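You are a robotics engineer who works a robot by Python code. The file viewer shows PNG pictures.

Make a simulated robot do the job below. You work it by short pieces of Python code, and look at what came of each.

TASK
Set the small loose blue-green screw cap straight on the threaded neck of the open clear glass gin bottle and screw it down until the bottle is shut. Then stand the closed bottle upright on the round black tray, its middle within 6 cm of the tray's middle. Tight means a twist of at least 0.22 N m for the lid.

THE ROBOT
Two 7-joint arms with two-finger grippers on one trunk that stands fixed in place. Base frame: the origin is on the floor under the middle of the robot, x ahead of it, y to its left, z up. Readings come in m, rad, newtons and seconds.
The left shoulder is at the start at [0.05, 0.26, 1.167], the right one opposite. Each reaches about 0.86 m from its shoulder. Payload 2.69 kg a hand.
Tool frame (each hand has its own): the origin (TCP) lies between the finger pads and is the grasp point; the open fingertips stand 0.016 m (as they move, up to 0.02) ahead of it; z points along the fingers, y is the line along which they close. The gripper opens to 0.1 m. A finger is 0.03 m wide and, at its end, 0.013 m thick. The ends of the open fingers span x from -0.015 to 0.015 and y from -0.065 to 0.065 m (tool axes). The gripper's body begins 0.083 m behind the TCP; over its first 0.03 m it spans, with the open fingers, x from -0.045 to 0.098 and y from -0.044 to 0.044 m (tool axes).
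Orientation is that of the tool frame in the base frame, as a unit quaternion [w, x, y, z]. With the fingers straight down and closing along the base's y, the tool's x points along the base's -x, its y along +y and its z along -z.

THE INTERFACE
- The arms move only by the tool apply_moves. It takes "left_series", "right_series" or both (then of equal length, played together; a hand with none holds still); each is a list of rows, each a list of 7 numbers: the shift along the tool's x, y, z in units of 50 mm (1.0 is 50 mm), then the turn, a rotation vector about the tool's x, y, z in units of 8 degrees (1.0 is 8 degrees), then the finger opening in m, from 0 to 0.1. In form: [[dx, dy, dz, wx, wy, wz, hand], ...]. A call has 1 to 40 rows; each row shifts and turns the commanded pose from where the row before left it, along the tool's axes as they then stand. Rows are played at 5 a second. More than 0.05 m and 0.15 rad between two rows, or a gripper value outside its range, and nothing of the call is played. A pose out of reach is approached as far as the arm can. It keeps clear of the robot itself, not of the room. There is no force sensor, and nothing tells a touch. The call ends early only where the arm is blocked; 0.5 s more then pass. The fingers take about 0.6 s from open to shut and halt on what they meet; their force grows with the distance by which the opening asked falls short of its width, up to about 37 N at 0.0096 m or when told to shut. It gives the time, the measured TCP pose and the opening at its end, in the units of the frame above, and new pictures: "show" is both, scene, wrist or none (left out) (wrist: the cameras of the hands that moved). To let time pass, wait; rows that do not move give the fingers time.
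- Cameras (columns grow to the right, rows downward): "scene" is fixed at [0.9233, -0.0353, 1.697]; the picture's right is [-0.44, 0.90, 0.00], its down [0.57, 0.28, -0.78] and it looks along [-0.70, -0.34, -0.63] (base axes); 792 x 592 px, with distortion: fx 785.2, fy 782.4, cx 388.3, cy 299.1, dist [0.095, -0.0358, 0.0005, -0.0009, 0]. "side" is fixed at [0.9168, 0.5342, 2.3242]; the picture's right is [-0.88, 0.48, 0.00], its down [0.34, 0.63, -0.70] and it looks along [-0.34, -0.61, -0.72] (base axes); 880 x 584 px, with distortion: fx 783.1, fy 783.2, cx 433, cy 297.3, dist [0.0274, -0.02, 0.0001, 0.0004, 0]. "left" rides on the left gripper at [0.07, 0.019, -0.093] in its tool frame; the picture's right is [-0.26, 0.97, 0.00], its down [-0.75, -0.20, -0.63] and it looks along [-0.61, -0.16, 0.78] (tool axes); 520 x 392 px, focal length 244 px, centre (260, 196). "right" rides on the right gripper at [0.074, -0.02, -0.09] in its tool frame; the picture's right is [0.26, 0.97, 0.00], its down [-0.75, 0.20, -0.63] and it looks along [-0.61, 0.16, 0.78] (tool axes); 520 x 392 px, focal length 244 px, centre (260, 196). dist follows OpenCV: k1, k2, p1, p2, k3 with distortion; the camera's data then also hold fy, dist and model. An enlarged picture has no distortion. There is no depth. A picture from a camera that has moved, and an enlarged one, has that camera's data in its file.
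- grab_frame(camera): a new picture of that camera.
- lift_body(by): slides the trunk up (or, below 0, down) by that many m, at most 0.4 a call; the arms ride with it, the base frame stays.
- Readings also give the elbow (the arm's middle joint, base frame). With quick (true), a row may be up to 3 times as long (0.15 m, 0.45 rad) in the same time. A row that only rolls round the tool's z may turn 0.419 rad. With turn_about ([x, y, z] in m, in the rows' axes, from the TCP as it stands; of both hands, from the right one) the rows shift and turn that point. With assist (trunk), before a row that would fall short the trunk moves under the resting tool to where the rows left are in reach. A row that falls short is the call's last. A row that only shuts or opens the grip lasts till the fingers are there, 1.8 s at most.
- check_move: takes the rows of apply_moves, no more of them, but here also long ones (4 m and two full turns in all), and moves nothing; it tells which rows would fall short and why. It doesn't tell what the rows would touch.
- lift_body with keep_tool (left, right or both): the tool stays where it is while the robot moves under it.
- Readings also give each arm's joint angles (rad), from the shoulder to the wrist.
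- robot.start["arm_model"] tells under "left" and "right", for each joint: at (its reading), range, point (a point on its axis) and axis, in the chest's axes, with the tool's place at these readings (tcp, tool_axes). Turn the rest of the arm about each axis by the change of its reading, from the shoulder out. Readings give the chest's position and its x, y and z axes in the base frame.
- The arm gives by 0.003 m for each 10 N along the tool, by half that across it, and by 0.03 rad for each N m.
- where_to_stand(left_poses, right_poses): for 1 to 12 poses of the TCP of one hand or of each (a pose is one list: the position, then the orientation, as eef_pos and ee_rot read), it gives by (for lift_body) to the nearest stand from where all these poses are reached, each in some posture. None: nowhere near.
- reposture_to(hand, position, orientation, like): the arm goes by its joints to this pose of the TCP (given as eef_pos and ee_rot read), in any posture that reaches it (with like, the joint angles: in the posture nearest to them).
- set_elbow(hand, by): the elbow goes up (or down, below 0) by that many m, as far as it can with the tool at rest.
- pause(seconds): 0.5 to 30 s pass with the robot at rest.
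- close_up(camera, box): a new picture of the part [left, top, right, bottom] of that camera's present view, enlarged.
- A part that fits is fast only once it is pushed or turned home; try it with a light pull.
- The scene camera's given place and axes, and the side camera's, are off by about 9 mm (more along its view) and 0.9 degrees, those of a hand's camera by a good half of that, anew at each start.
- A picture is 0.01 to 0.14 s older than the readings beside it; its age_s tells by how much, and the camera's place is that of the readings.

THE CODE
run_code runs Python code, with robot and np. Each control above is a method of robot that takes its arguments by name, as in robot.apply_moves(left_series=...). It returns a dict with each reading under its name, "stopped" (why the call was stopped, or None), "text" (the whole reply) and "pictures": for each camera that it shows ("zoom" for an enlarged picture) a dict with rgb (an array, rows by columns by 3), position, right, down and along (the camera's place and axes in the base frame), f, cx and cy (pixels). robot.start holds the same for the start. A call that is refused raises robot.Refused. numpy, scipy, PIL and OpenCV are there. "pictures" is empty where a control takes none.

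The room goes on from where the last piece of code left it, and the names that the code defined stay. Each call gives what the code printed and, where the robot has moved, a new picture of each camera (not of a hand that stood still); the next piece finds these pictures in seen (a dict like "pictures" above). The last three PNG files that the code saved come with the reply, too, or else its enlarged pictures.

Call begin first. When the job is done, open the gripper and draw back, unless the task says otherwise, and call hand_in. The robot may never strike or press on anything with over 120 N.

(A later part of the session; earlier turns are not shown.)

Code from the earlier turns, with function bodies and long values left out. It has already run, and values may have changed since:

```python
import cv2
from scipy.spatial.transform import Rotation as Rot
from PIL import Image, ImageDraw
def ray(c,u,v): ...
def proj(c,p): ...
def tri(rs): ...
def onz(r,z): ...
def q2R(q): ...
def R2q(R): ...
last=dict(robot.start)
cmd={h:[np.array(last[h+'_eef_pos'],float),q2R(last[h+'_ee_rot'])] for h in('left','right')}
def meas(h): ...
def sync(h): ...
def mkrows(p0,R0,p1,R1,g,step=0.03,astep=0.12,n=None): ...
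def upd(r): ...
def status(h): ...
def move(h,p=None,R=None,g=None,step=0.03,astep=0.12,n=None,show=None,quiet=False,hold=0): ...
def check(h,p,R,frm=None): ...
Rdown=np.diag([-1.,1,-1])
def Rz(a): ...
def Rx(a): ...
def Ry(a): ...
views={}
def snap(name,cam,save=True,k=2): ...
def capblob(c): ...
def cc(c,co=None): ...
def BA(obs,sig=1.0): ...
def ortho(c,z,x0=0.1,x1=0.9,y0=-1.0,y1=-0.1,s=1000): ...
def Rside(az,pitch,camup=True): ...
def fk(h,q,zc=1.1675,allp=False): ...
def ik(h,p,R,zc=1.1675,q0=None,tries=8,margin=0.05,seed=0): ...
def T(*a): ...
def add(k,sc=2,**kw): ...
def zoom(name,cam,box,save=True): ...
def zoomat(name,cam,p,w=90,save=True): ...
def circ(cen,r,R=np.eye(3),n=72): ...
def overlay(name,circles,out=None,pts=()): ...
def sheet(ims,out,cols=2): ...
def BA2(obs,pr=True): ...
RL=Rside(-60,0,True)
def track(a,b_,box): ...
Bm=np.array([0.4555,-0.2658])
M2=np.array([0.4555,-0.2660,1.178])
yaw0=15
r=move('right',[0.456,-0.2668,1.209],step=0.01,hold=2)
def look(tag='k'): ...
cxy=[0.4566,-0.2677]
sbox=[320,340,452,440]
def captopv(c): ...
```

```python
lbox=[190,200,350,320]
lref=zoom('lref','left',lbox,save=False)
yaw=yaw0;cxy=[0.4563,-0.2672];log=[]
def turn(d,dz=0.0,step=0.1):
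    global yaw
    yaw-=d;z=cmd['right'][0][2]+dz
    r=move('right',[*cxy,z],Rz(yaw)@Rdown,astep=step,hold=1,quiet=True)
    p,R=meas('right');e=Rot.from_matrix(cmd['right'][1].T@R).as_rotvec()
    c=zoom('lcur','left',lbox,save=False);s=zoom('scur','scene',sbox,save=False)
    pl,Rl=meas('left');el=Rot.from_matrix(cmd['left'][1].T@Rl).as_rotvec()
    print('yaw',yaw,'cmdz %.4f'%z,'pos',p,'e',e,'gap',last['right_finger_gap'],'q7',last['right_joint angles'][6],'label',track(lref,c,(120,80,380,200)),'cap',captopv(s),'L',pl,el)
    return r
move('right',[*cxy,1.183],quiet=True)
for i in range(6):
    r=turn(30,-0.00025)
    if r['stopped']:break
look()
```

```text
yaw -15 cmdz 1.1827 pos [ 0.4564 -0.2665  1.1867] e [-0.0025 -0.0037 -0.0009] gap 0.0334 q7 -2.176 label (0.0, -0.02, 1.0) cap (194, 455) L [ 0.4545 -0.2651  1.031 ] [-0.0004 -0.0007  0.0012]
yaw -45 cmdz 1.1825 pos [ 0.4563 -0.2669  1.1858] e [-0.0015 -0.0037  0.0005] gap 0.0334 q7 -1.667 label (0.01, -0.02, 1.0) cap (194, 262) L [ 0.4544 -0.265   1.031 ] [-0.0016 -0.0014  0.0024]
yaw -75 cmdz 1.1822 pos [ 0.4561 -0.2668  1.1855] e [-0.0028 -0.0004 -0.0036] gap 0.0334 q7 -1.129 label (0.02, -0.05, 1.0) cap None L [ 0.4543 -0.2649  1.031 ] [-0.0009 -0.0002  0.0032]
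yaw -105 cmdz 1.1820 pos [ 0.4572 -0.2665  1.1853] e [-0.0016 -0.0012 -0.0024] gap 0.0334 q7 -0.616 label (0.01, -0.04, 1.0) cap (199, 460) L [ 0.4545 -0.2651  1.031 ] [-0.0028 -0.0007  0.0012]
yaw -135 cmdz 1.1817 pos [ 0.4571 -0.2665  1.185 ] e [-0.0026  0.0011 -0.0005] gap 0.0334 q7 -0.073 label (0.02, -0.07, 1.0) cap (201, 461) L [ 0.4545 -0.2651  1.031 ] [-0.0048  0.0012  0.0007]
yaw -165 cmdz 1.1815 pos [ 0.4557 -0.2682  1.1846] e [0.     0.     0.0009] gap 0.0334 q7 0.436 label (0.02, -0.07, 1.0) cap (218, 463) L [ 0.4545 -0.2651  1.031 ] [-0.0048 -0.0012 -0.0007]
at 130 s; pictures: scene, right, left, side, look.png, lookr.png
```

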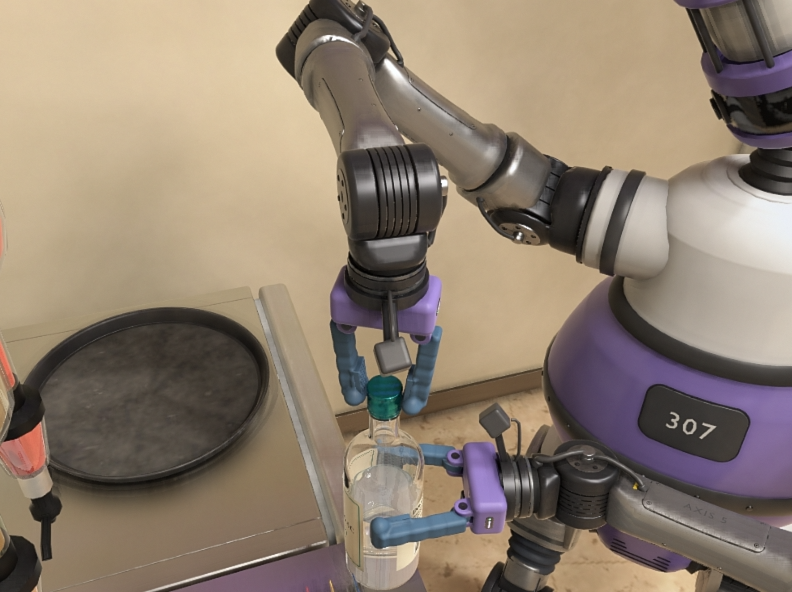

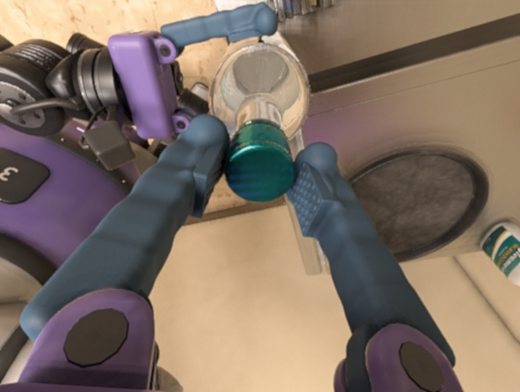

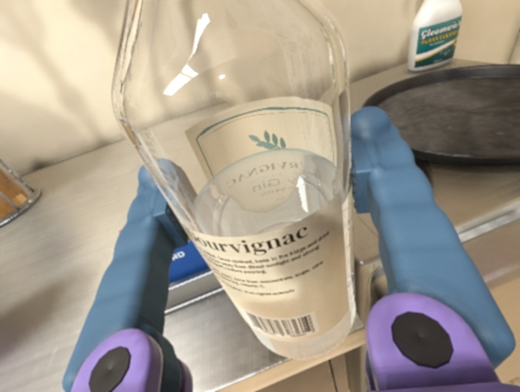

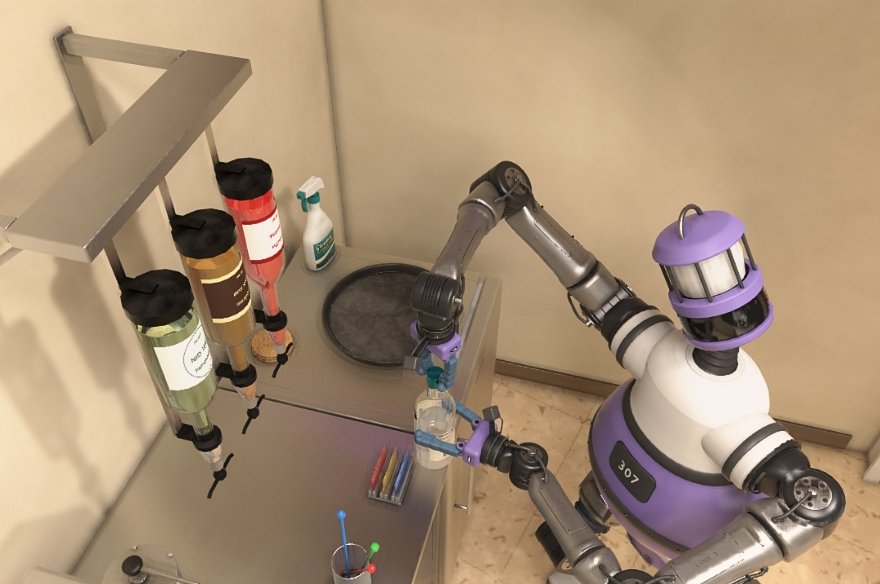

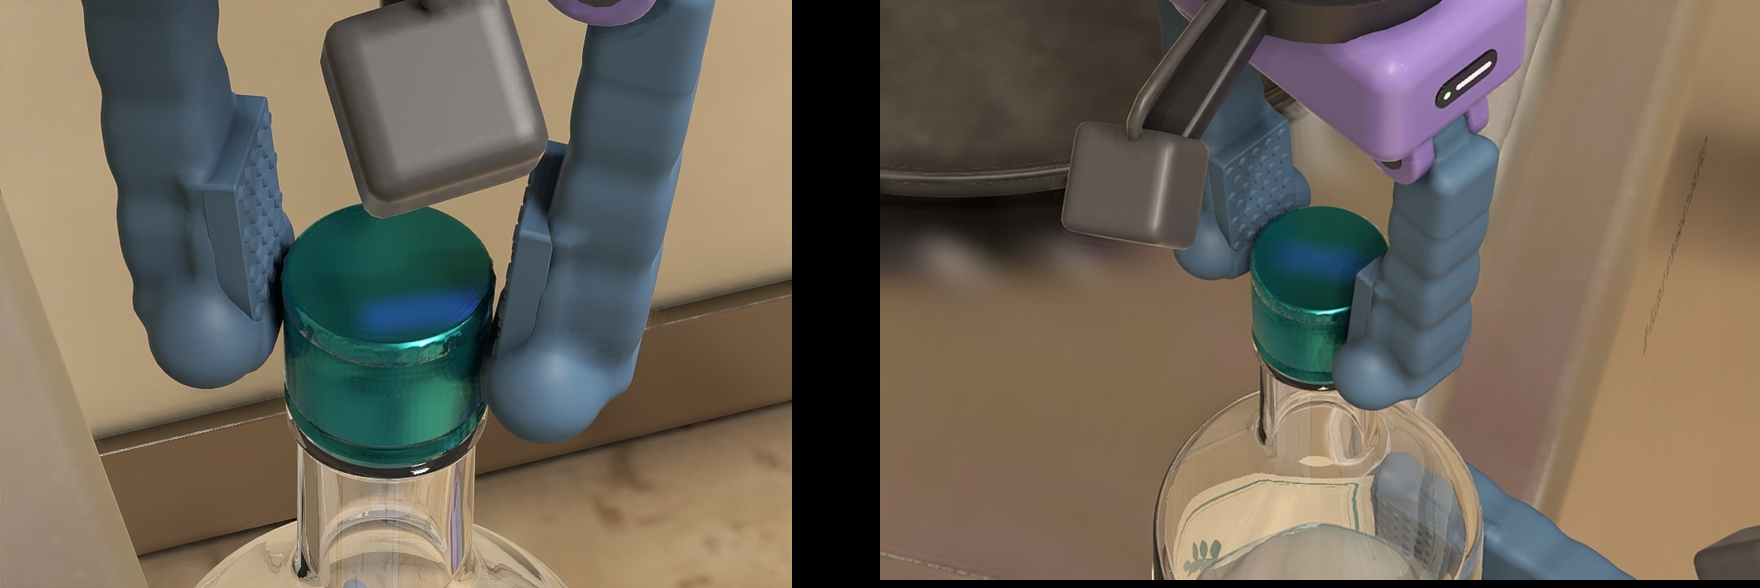

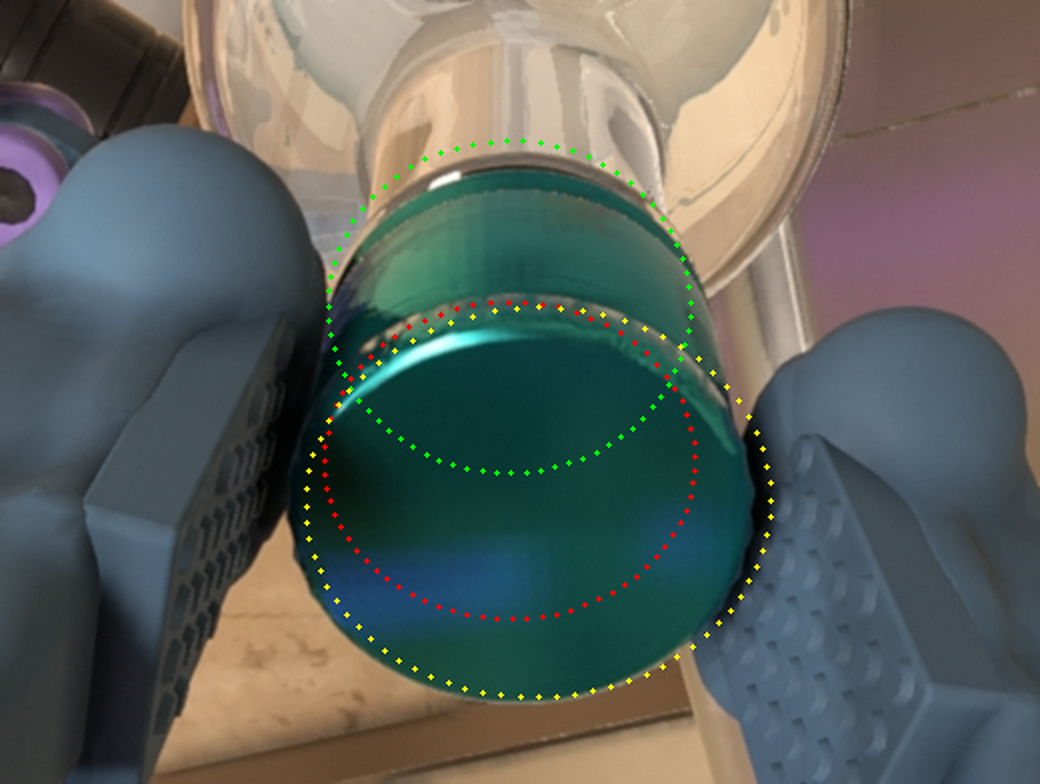

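```python
for i in range(7):
    r=turn(20,-0.0002)
    p,R=meas('right');e=Rot.from_matrix(cmd['right'][1].T@R).as_rotvec()
    if r['stopped'] or abs(e[2])>0.012:break
print(r['text'])
look()
```

```text
yaw -185 cmdz 1.1813 pos [ 0.4557 -0.2682  1.1844] e [-0.002   0.0001  0.0048] gap 0.0334 q7 0.792 label (0.02, -0.08, 1.0) cap (203, 464) L [ 0.4545 -0.2651  1.031 ] [-0.0016 -0.0014  0.0024]
yaw -205 cmdz 1.1811 pos [ 0.4557 -0.2682  1.1842] e [0.     0.     0.0012] gap 0.0334 q7 1.14 label (0.03, -0.08, 1.0) cap (204, 415) L [ 0.4545 -0.2651  1.031 ] [-0.0028 -0.0007  0.0012]
yaw -225 cmdz 1.1809 pos [ 0.4573 -0.2677  1.1835] e [0.     0.     0.0031] gap 0.0334 q7 1.492 label (0.03, -0.1, 1.0) cap (204, 272) L [ 0.4546 -0.2652  1.031 ] [-0.0028 -0.0007  0.0012]
yaw -245 cmdz 1.1807 pos [ 0.4574 -0.2678  1.1833] e [ 0.      0.     -0.0101] gap 0.0334 q7 1.833 label (0.04, -0.11, 1.0) cap None L [ 0.4545 -0.2653  1.031 ] [-0.0099 -0.0019  0.0005]
yaw -265 cmdz 1.1805 pos [ 0.4572 -0.2673  1.1836] e [-0.0029  0.0027 -0.0175] gap 0.0344 q7 2.176 label (0.05, -0.13, 1.0) cap (204, 273) L [ 0.4545 -0.2654  1.031 ] [-0.0193 -0.0007  0.0012]
time: 135.9
left_eef_pos: [0.4545, -0.2654, 1.031]
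left_ee_rot: [0.359, 0.609, -0.36, 0.609]
left_finger_gap: 0.0824
left_joint angles: [1.276, -0.021, -1.682, 1.606, -0.431, -0.593, -1.412]
left_elbow: [0.3662, 0.2325, 1.0657]
right_eef_pos: [0.4572, -0.2673, 1.1836]
right_ee_rot: [0.002, 0.743, -0.669, 0.0]
right_finger_gap: 0.0344
right_joint angles: [-0.588, 2.429, 0.89, 1.674, -0.883, 1.581, 2.176]
right_elbow: [0.2053, -0.4629, 1.374]
right joints allow a turn about the tool's z of: [0.873, -5.411]
trunk travel left (down, up): [-0.222, 0.1]
chest position: [-0.0002, -0.0002, 1.165]
chest axes: [[1.0, 0.0, 0.0], [0.0, 1.0, -0.0001], [0.0, 0.0001, 1.0]]
at 136 s; pictures: scene, right, left, side, look.png, lookr.png
```

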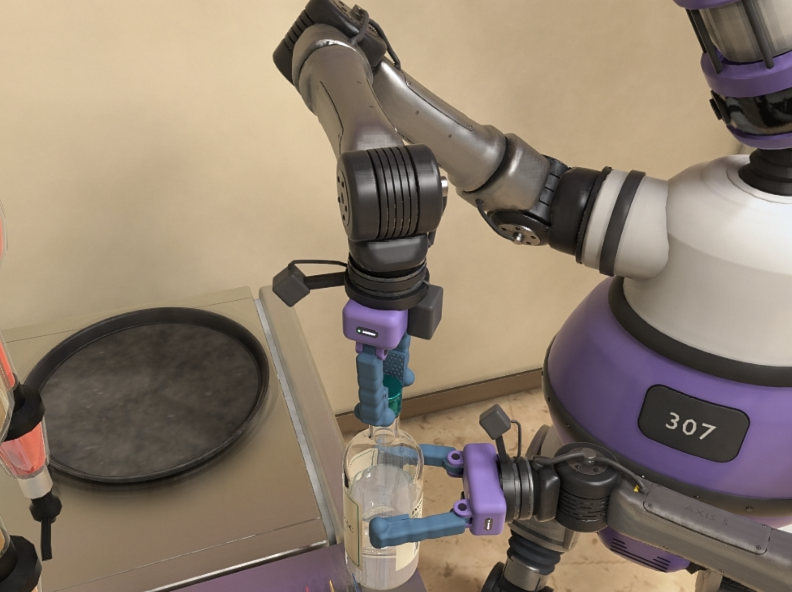

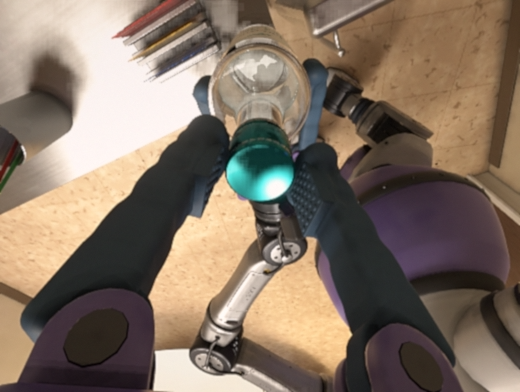

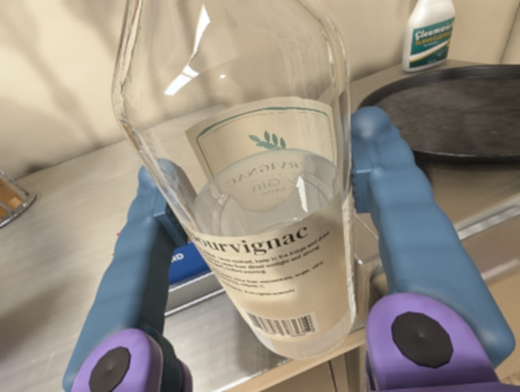

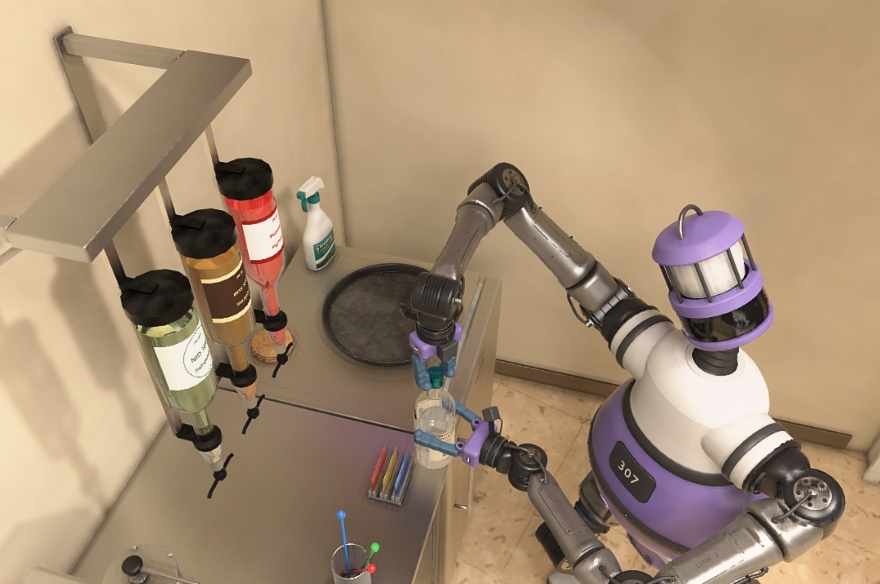

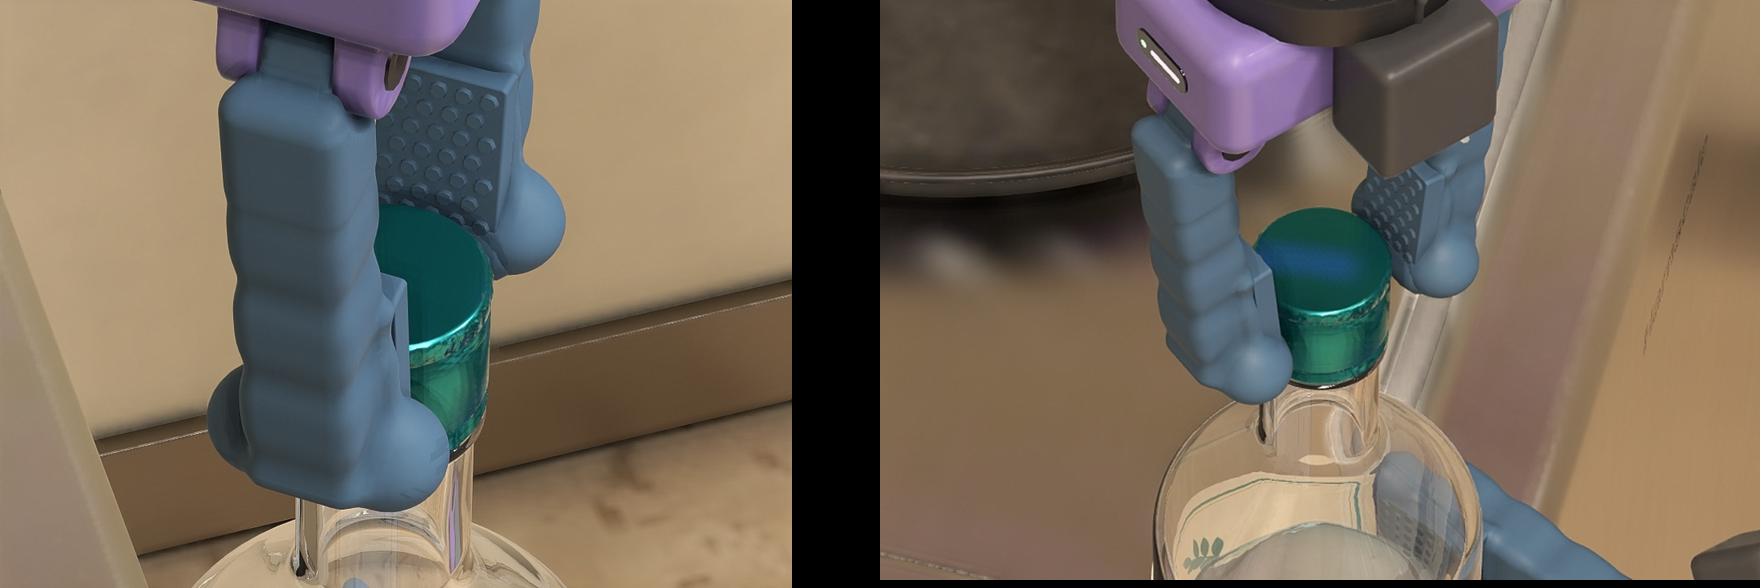

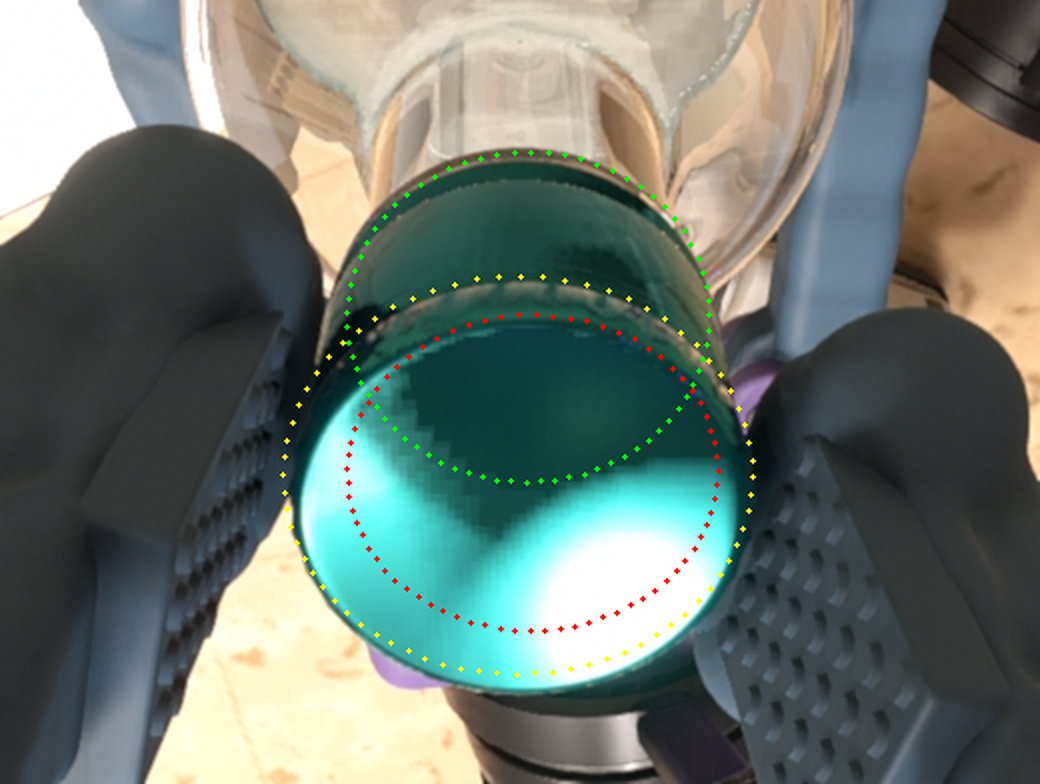

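```python
r=turn(10,0,step=0.06)
r=robot.pause(seconds=1.0);upd(r);status('right');status('left')
```

```text
yaw -275 cmdz 1.1805 pos [ 0.4575 -0.2672  1.1839] e [-0.0015 -0.0014 -0.0095] gap 0.0344 q7 2.339 label (0.06, -0.14, 1.0) cap (206, 397) L [ 0.4546 -0.2655  1.031 ] [-0.013  -0.0007  0.0012]
right t 137.7 pos [ 0.4575 -0.2673  1.1839] err mm [ 1.2 -0.1  3.4] roterr(tool) [-0.0015 -0.0014 -0.0095] gap 0.0344 q [-0.562, 2.449, 0.848, 1.672, -0.859, 1.56, 2.339] elbow [0.2039, -0.4577, 1.38]
left t 137.7 pos [ 0.4546 -0.2655  1.031 ] err mm [-0.9  0.3  1. ] roterr(tool) [-0.013  -0.0007  0.0012] gap 0.0824 q [1.276, -0.024, -1.682, 1.606, -0.428, -0.606, -1.415] elbow [0.3658, 0.2334, 1.0637]
at 138 s; pictures: scene, right, left, side, 292_zoom.png, 293_zoom.png
```

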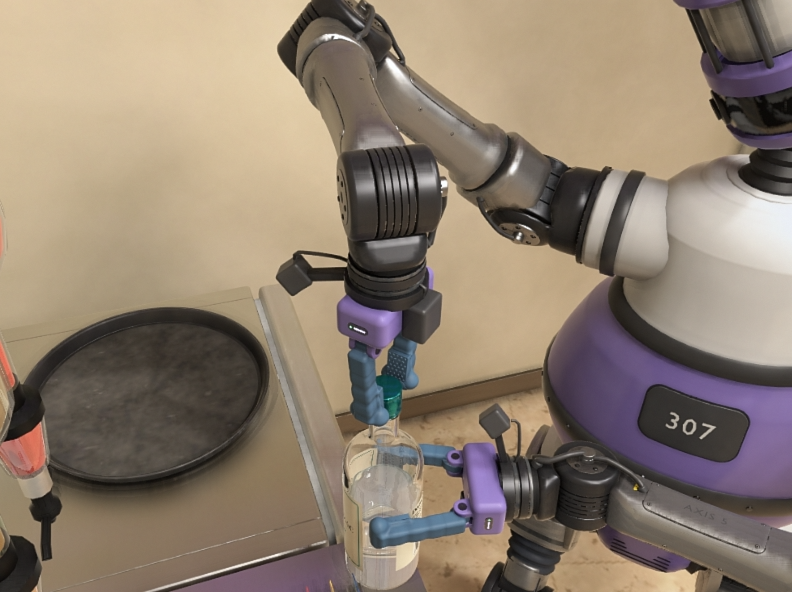

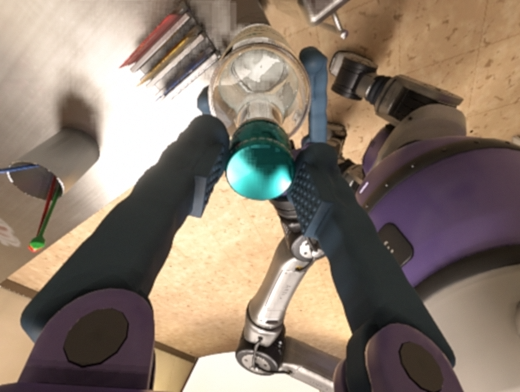

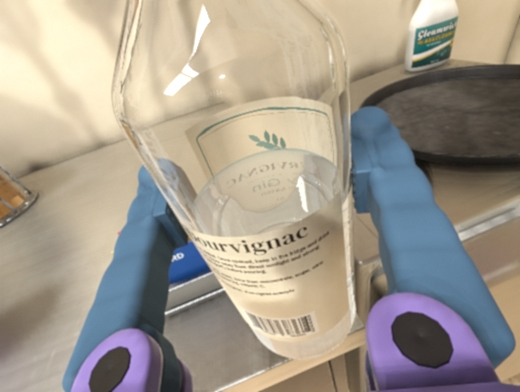

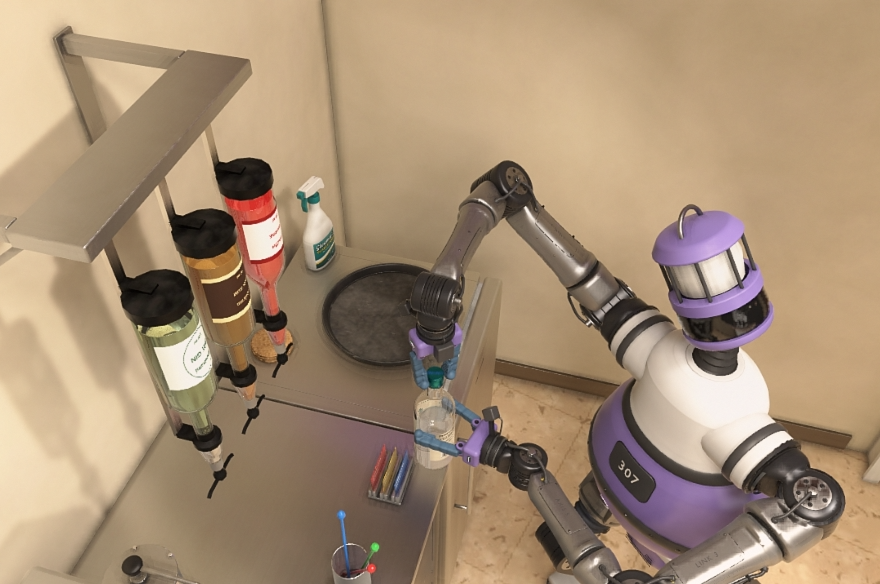

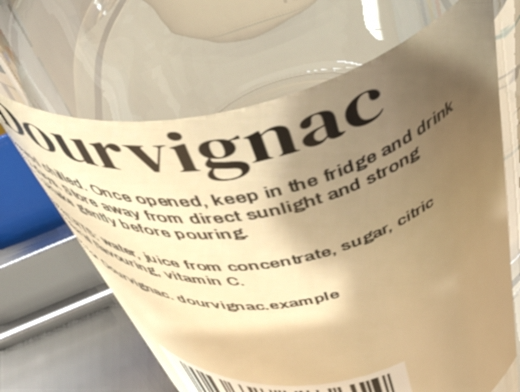

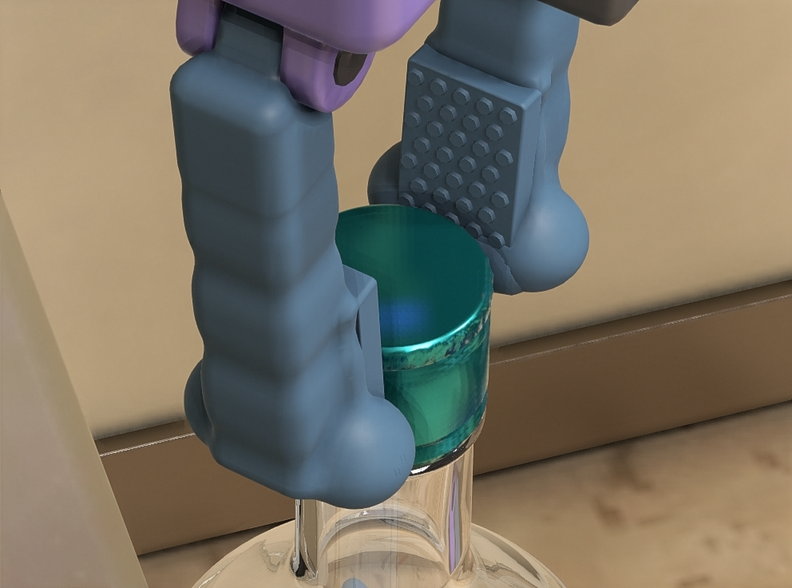

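```python
move('right',g=0.06,hold=2);status('left')
move('right',[*cxy,1.181],Rz(-150)@Rdown,astep=0.14,quiet=True)
yaw=10
move('right',[*cxy,1.180],Rz(yaw)@Rdown,astep=0.14,hold=1)
a=zoom('u1','scene',sbox,save=False);print(captopv(a))
move('right',g=0.04,hold=1,quiet=True);move('right',g=0.0,hold=2)
for i in range(4): turn(3,0)
b_=zoom('u2','scene',sbox,save=False)
sheet([Image.fromarray(a['rgb']),Image.fromarray(b_['rgb'])],'look.png')
```

```text
right t 138.7 pos [ 0.4567 -0.2667  1.1847] err mm [0.4 0.5 4.2] roterr(tool) [-0.0014  0.0015 -0.001 ] gap 0.0601 q [-0.559, 2.449, 0.846, 1.67, -0.855, 1.56, 2.346] elbow [0.2039, -0.4577, 1.38]
left t 138.7 pos [ 0.4547 -0.2655  1.0309] err mm [-0.8  0.3  0.9] roterr(tool) [-0.0036 -0.0019  0.0005] gap 0.0824 q [1.276, -0.026, -1.684, 1.606, -0.424, -0.616, -1.419] elbow [0.3651, 0.2306, 1.0659]
right t 146.8 pos [ 0.4566 -0.2672  1.1824] err mm [0.3 0.  2.4] roterr(tool) [-0.0036 -0.0043  0.0003] gap 0.0601 q [-0.784, 2.339, 1.182, 1.679, -1.026, 1.716, -2.505] elbow [0.2258, -0.4868, 1.3326]
(207, 467)
right t 148.8 pos [ 0.4553 -0.2682  1.183 ] err mm [-1. -1.  3.] roterr(tool) [-0.0023  0.0038  0.0003] gap 0.0345 q [-0.785, 2.34, 1.18, 1.676, -1.026, 1.717, -2.506] elbow [0.228, -0.4834, 1.3325]
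yaw 7 cmdz 1.1800 pos [ 0.4548 -0.2683  1.183 ] e [-0.002  -0.0001 -0.0079] gap 0.0345 q7 -2.464 label (0.08, -0.21, 1.0) cap (206, 466) L [ 0.4545 -0.2656  1.0309] [-0.0092 -0.0007  0.0012]
yaw 4 cmdz 1.1800 pos [ 0.4548 -0.2682  1.183 ] e [ 0.002   0.0001 -0.0062] gap 0.0339 q7 -2.412 label (0.07, -0.21, 1.0) cap (207, 467) L [ 0.4547 -0.2655  1.031 ] [-0.0142  0.      0.    ]
yaw 1 cmdz 1.1800 pos [ 0.4551 -0.2679  1.183 ] e [-0.      0.002  -0.0125] gap 0.0336 q7 -2.368 label (0.07, -0.22, 1.0) cap (207, 467) L [ 0.4546 -0.2654  1.031 ] [-0.013  -0.0032 -0.0002]
yaw -2 cmdz 1.1800 pos [ 0.4549 -0.2681  1.183 ] e [ 0.      0.     -0.0189] gap 0.034 q7 -2.325 label (0.08, -0.22, 0.99) cap (205, 465) L [ 0.4544 -0.2655  1.031 ] [-0.0181  0.      0.    ]
at 151 s; pictures: scene, right, side, look.png
```

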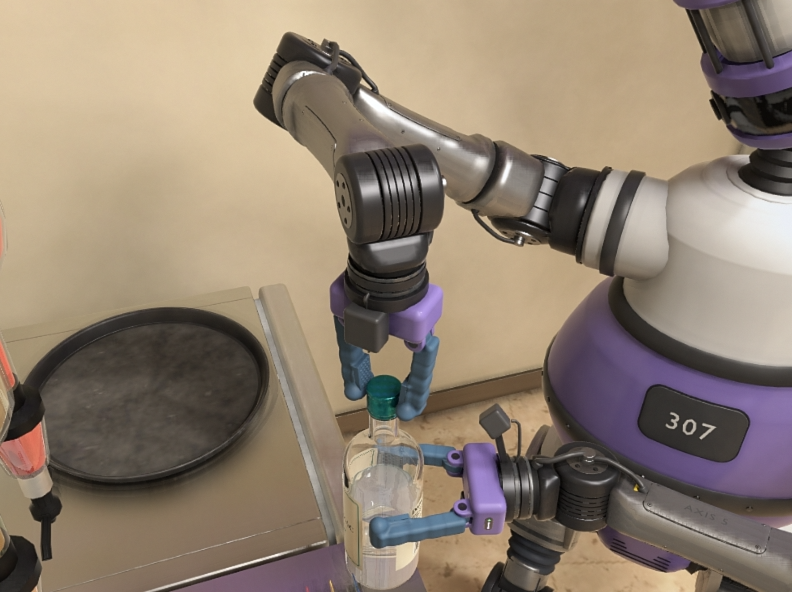

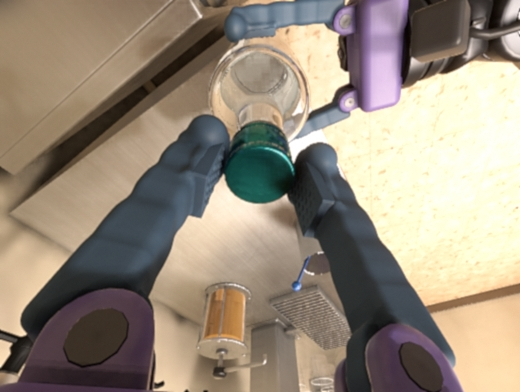

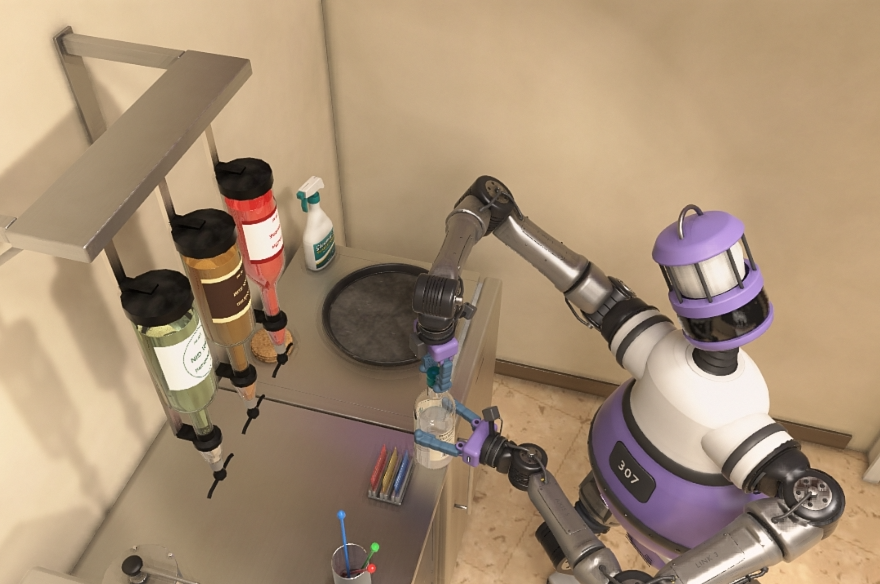

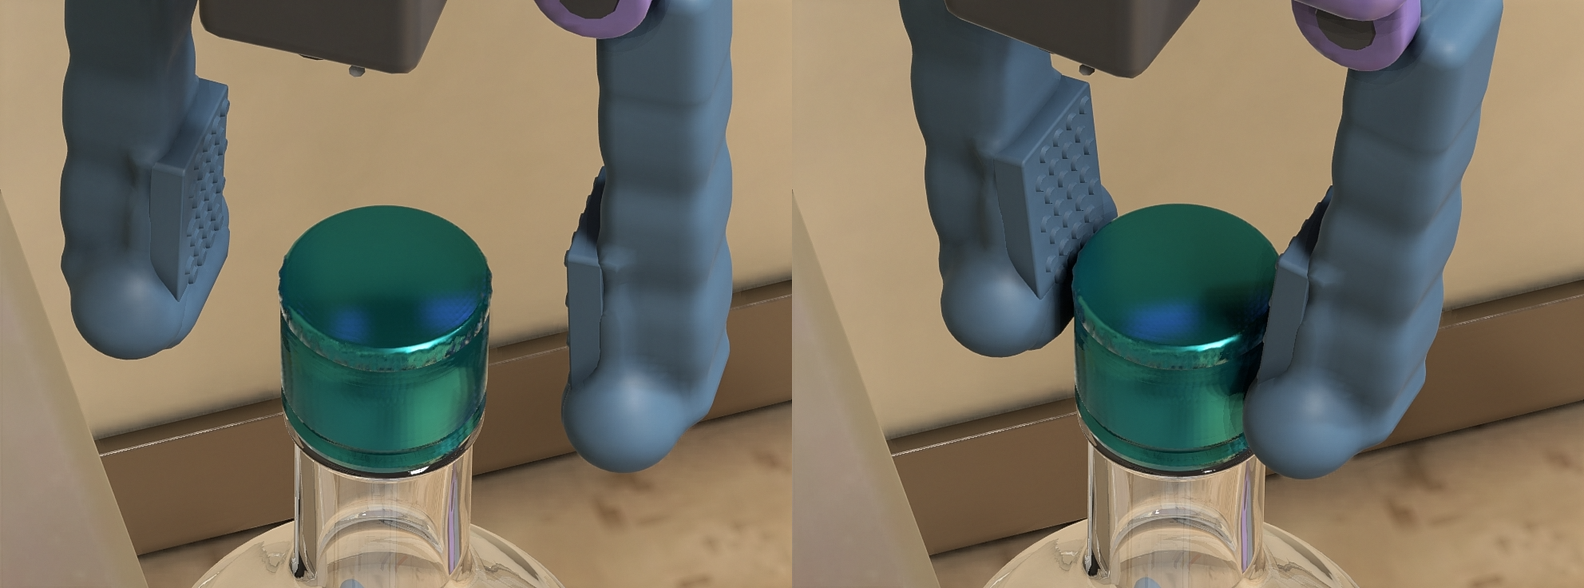

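```python
move('right',g=0.06,hold=2)
move('right',[0.4562,-0.2675,1.1695],Rz(-90)@Rdown,astep=0.14,hold=1)
move('right',g=0.04,hold=1,quiet=True);move('right',g=0.0,hold=2)
move('left',g=0.1,hold=3)
TC=np.array([0.332,-0.715])
ims=[overlay(k,[([*TC,0.856],0.155),([*TC,0.875],0.178)],pts=[[*TC,0.856]]) for k in('s_scene','s_side','a3','mf2')]
sheet(ims,'sheet.png')
check('right',[*TC,1.25],Rz(-90)@Rdown)
```

```text
right t 152.4 pos [ 0.4549 -0.2678  1.1832] err mm [-1.4 -0.6  3.2] roterr(tool) [ 0.002  -0.     -0.0009] gap 0.0597 q [-0.757, 2.353, 1.14, 1.677, -1.011, 1.7, -2.307] elbow [0.2246, -0.4825, 1.3353]
right t 155.0 pos [ 0.4553 -0.2664  1.1718] err mm [-0.9  1.1  2.3] roterr(tool) [ 0.0014 -0.0042  0.0028] gap 0.0597 q [-0.599, 2.421, 0.883, 1.7, -0.899, 1.557, -0.845] elbow [0.2063, -0.4664, 1.3669]
right t 157.0 pos [ 0.4565 -0.2666  1.1714] err mm [0.3 0.9 1.9] roterr(tool) [ 0.0014 -0.0042  0.0028] gap 0.0344 q [-0.6, 2.421, 0.883, 1.696, -0.899, 1.557, -0.848] elbow [0.2063, -0.4664, 1.3669]
left t 158.1 pos [ 0.4544 -0.2656  1.0308] err mm [-1.1  0.2  0.8] roterr(tool) [ 0.0054 -0.0026  0.0017] gap 0.1 q [1.276, -0.03, -1.684, 1.609, -0.421, -0.63, -1.422] elbow [0.3617, 0.2286, 1.0631]
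every row is in reach
at 158 s; pictures: scene, right, left, side, sheet.png
```

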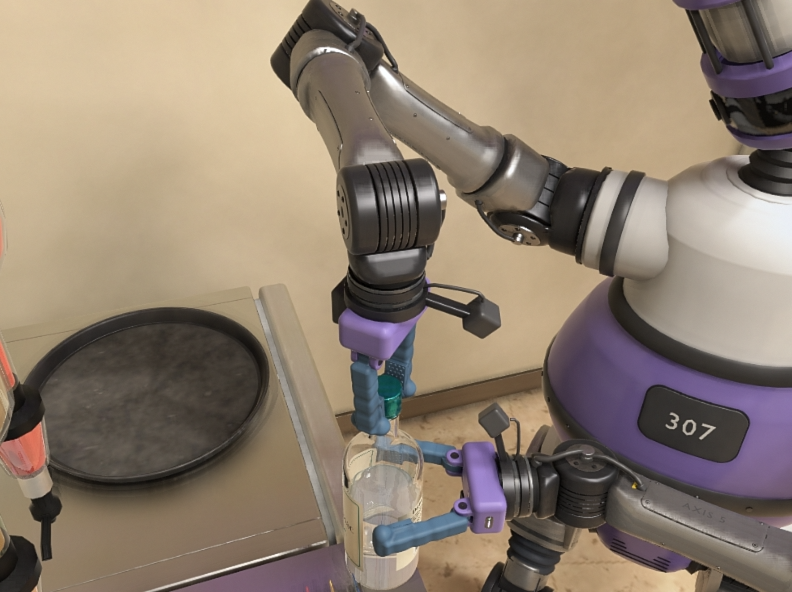

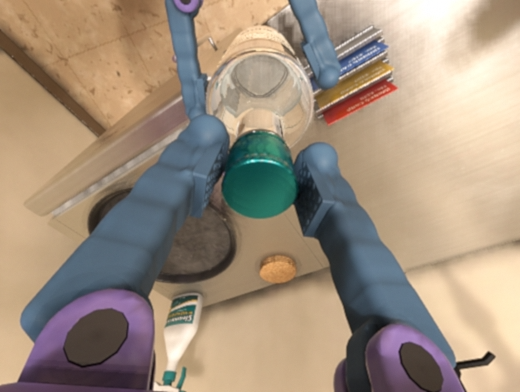

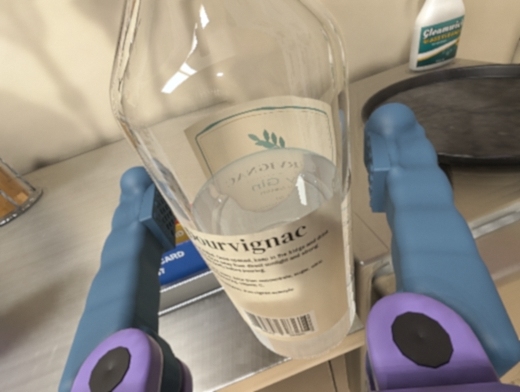

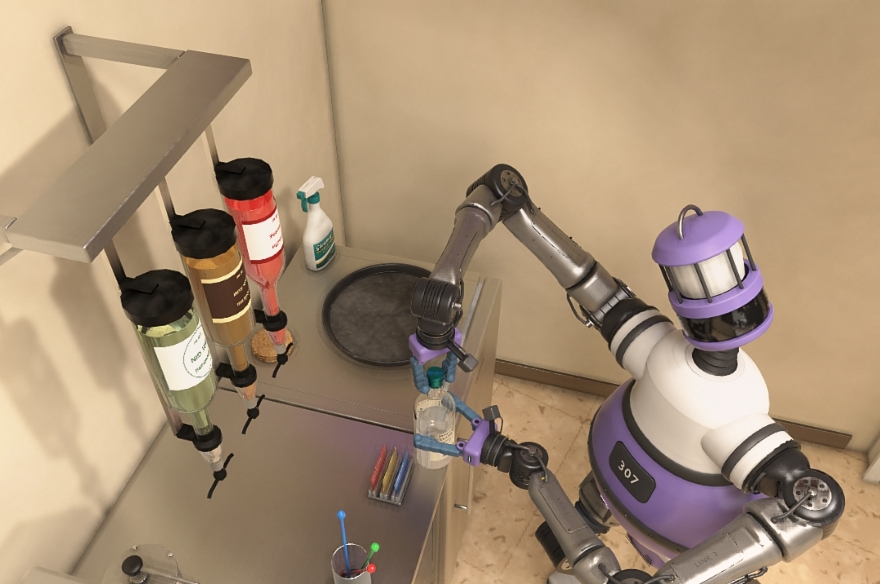

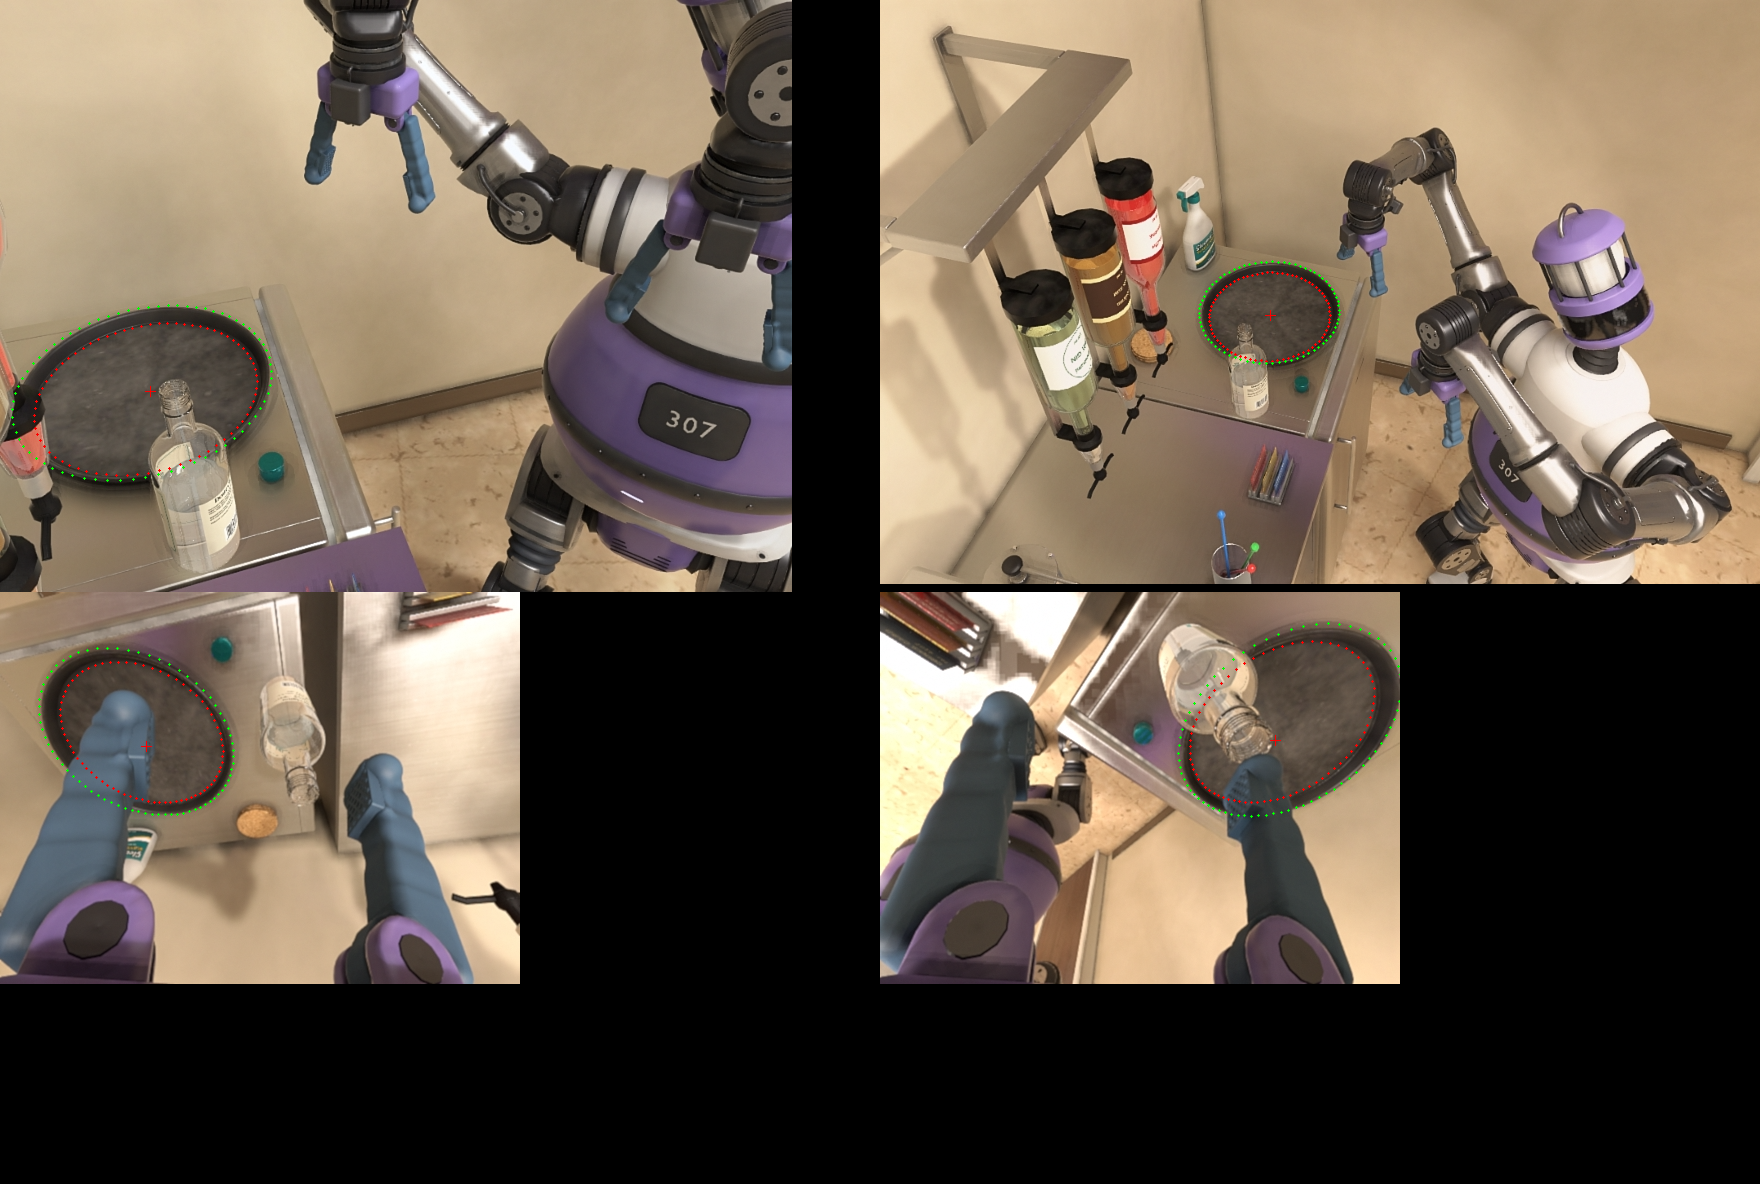

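```python
a=zoom('la','left',lbox,save=False);ra=zoom('ra','right',[195,95,325,235],save=False)
move('right',cmd['right'][0]+[0,0,0.008],step=0.004,hold=4)
b_=zoom('lb','left',lbox,save=False);rb=zoom('rb','right',[195,95,325,235],save=False)
print(track(a,b_,(120,80,380,200)),a['f'])
sheet([Image.fromarray(x['rgb']) for x in(a,b_,ra,rb)],'sheet.png')
```

```text
right t 159.4 pos [ 0.4559 -0.2669  1.1757] err mm [-0.3  0.6 -1.8] roterr(tool) [ 0.0028 -0.0028  0.0028] gap 0.0344 q [-0.592, 2.424, 0.885, 1.691, -0.892, 1.567, -0.848] elbow [0.2035, -0.4647, 1.3715]
(-5.27, -21.12, 0.8) 792.1
at 159 s; pictures: scene, right, left, side, sheet.png
```

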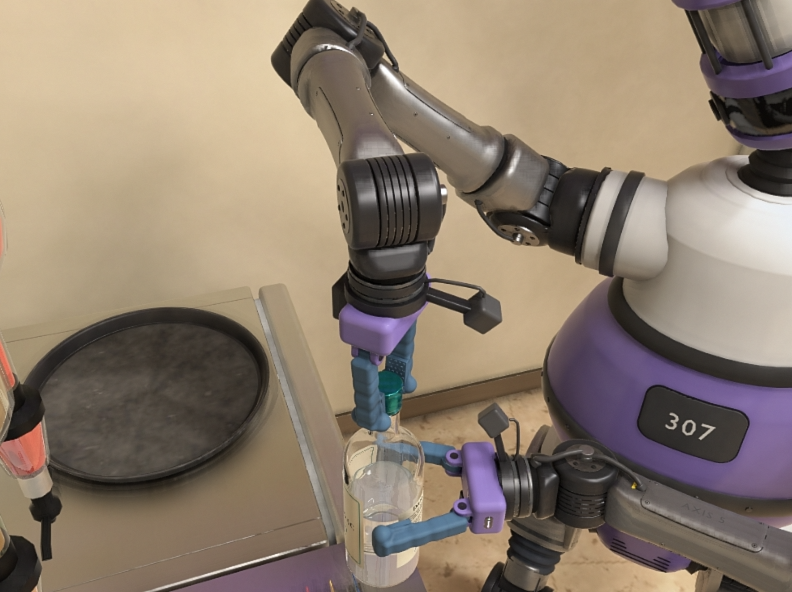

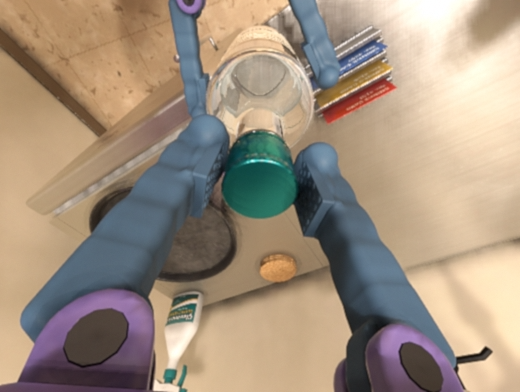

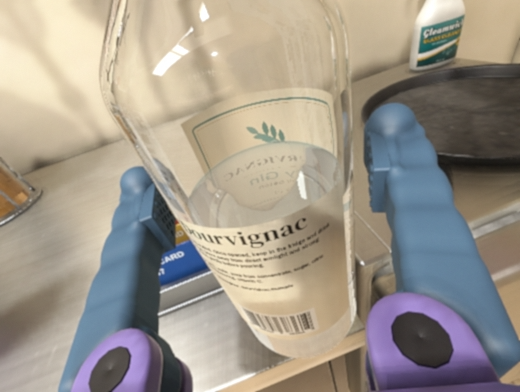

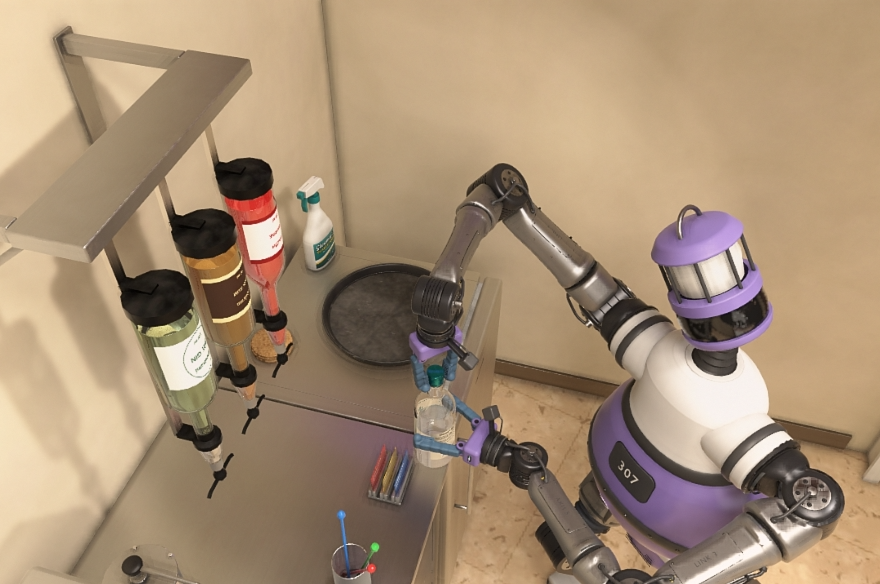

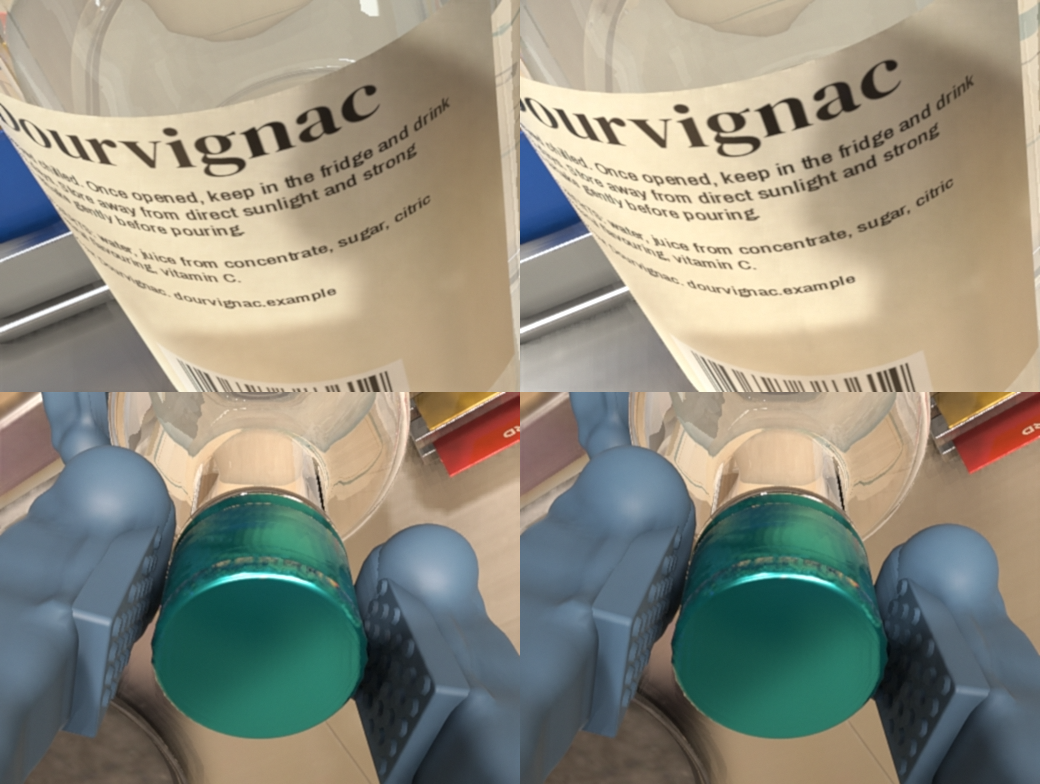

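```python
move('left',np.r_[Bm,1.03]-0.14*RL[:,2],step=0.015)
move('right',[0.452,-0.2675,1.195],step=0.01)
move('right',[0.44,-0.40,1.195],step=0.015)
move('right',[0.333,-0.716,1.18],step=0.016)
move('right',[0.333,-0.716,1.13],step=0.01,hold=2)
zoom('t3','scene',[10,230,290,500])
```

```text
left t 161.8 pos [ 0.3876 -0.1457  1.0282] err mm [ 2.1 -1.1 -1.8] roterr(tool) [ 0.0022 -0.0039  0.001 ] gap 0.1 q [1.244, 0.318, -1.744, 2.122, -0.466, -0.801, -1.487] elbow [0.3534, 0.3432, 1.0589]
right t 163.4 pos [ 0.4513 -0.2656  1.1983] err mm [-0.7  1.9  3.3] roterr(tool) [ 0.0014 -0.0042  0.0028] gap 0.0344 q [-0.581, 2.423, 0.929, 1.667, -0.88, 1.625, -0.843] elbow [0.2009, -0.4651, 1.3722]
right t 165.7 pos [ 0.4399 -0.399   1.1982] err mm [-0.1  1.   3.2] roterr(tool) [ 0.0014 -0.0042  0.0028] gap 0.0344 q [-0.471, 2.171, 0.801, 1.621, -1.025, 1.761, -1.096] elbow [0.1522, -0.5266, 1.3362]
right t 171.1 pos [ 0.3314 -0.7149  1.1823] err mm [-1.6  1.1  2.3] roterr(tool) [ 0.0014 -0.0042  0.0028] gap 0.0344 q [0.044, 1.997, 0.017, 1.073, -1.22, 1.822, -2.026] elbow [0.0659, -0.5601, 1.3038]
right t 173.2 pos [ 0.3327 -0.7139  1.1326] err mm [-0.3  2.1  2.6] roterr(tool) [ 0.0014 -0.0042  0.0028] gap 0.0344 q [0.166, 1.906, -0.101, 1.187, -1.292, 1.759, -1.97] elbow [0.0513, -0.5713, 1.2743]
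at 173 s; pictures: scene, right, left, side, t3.png
```

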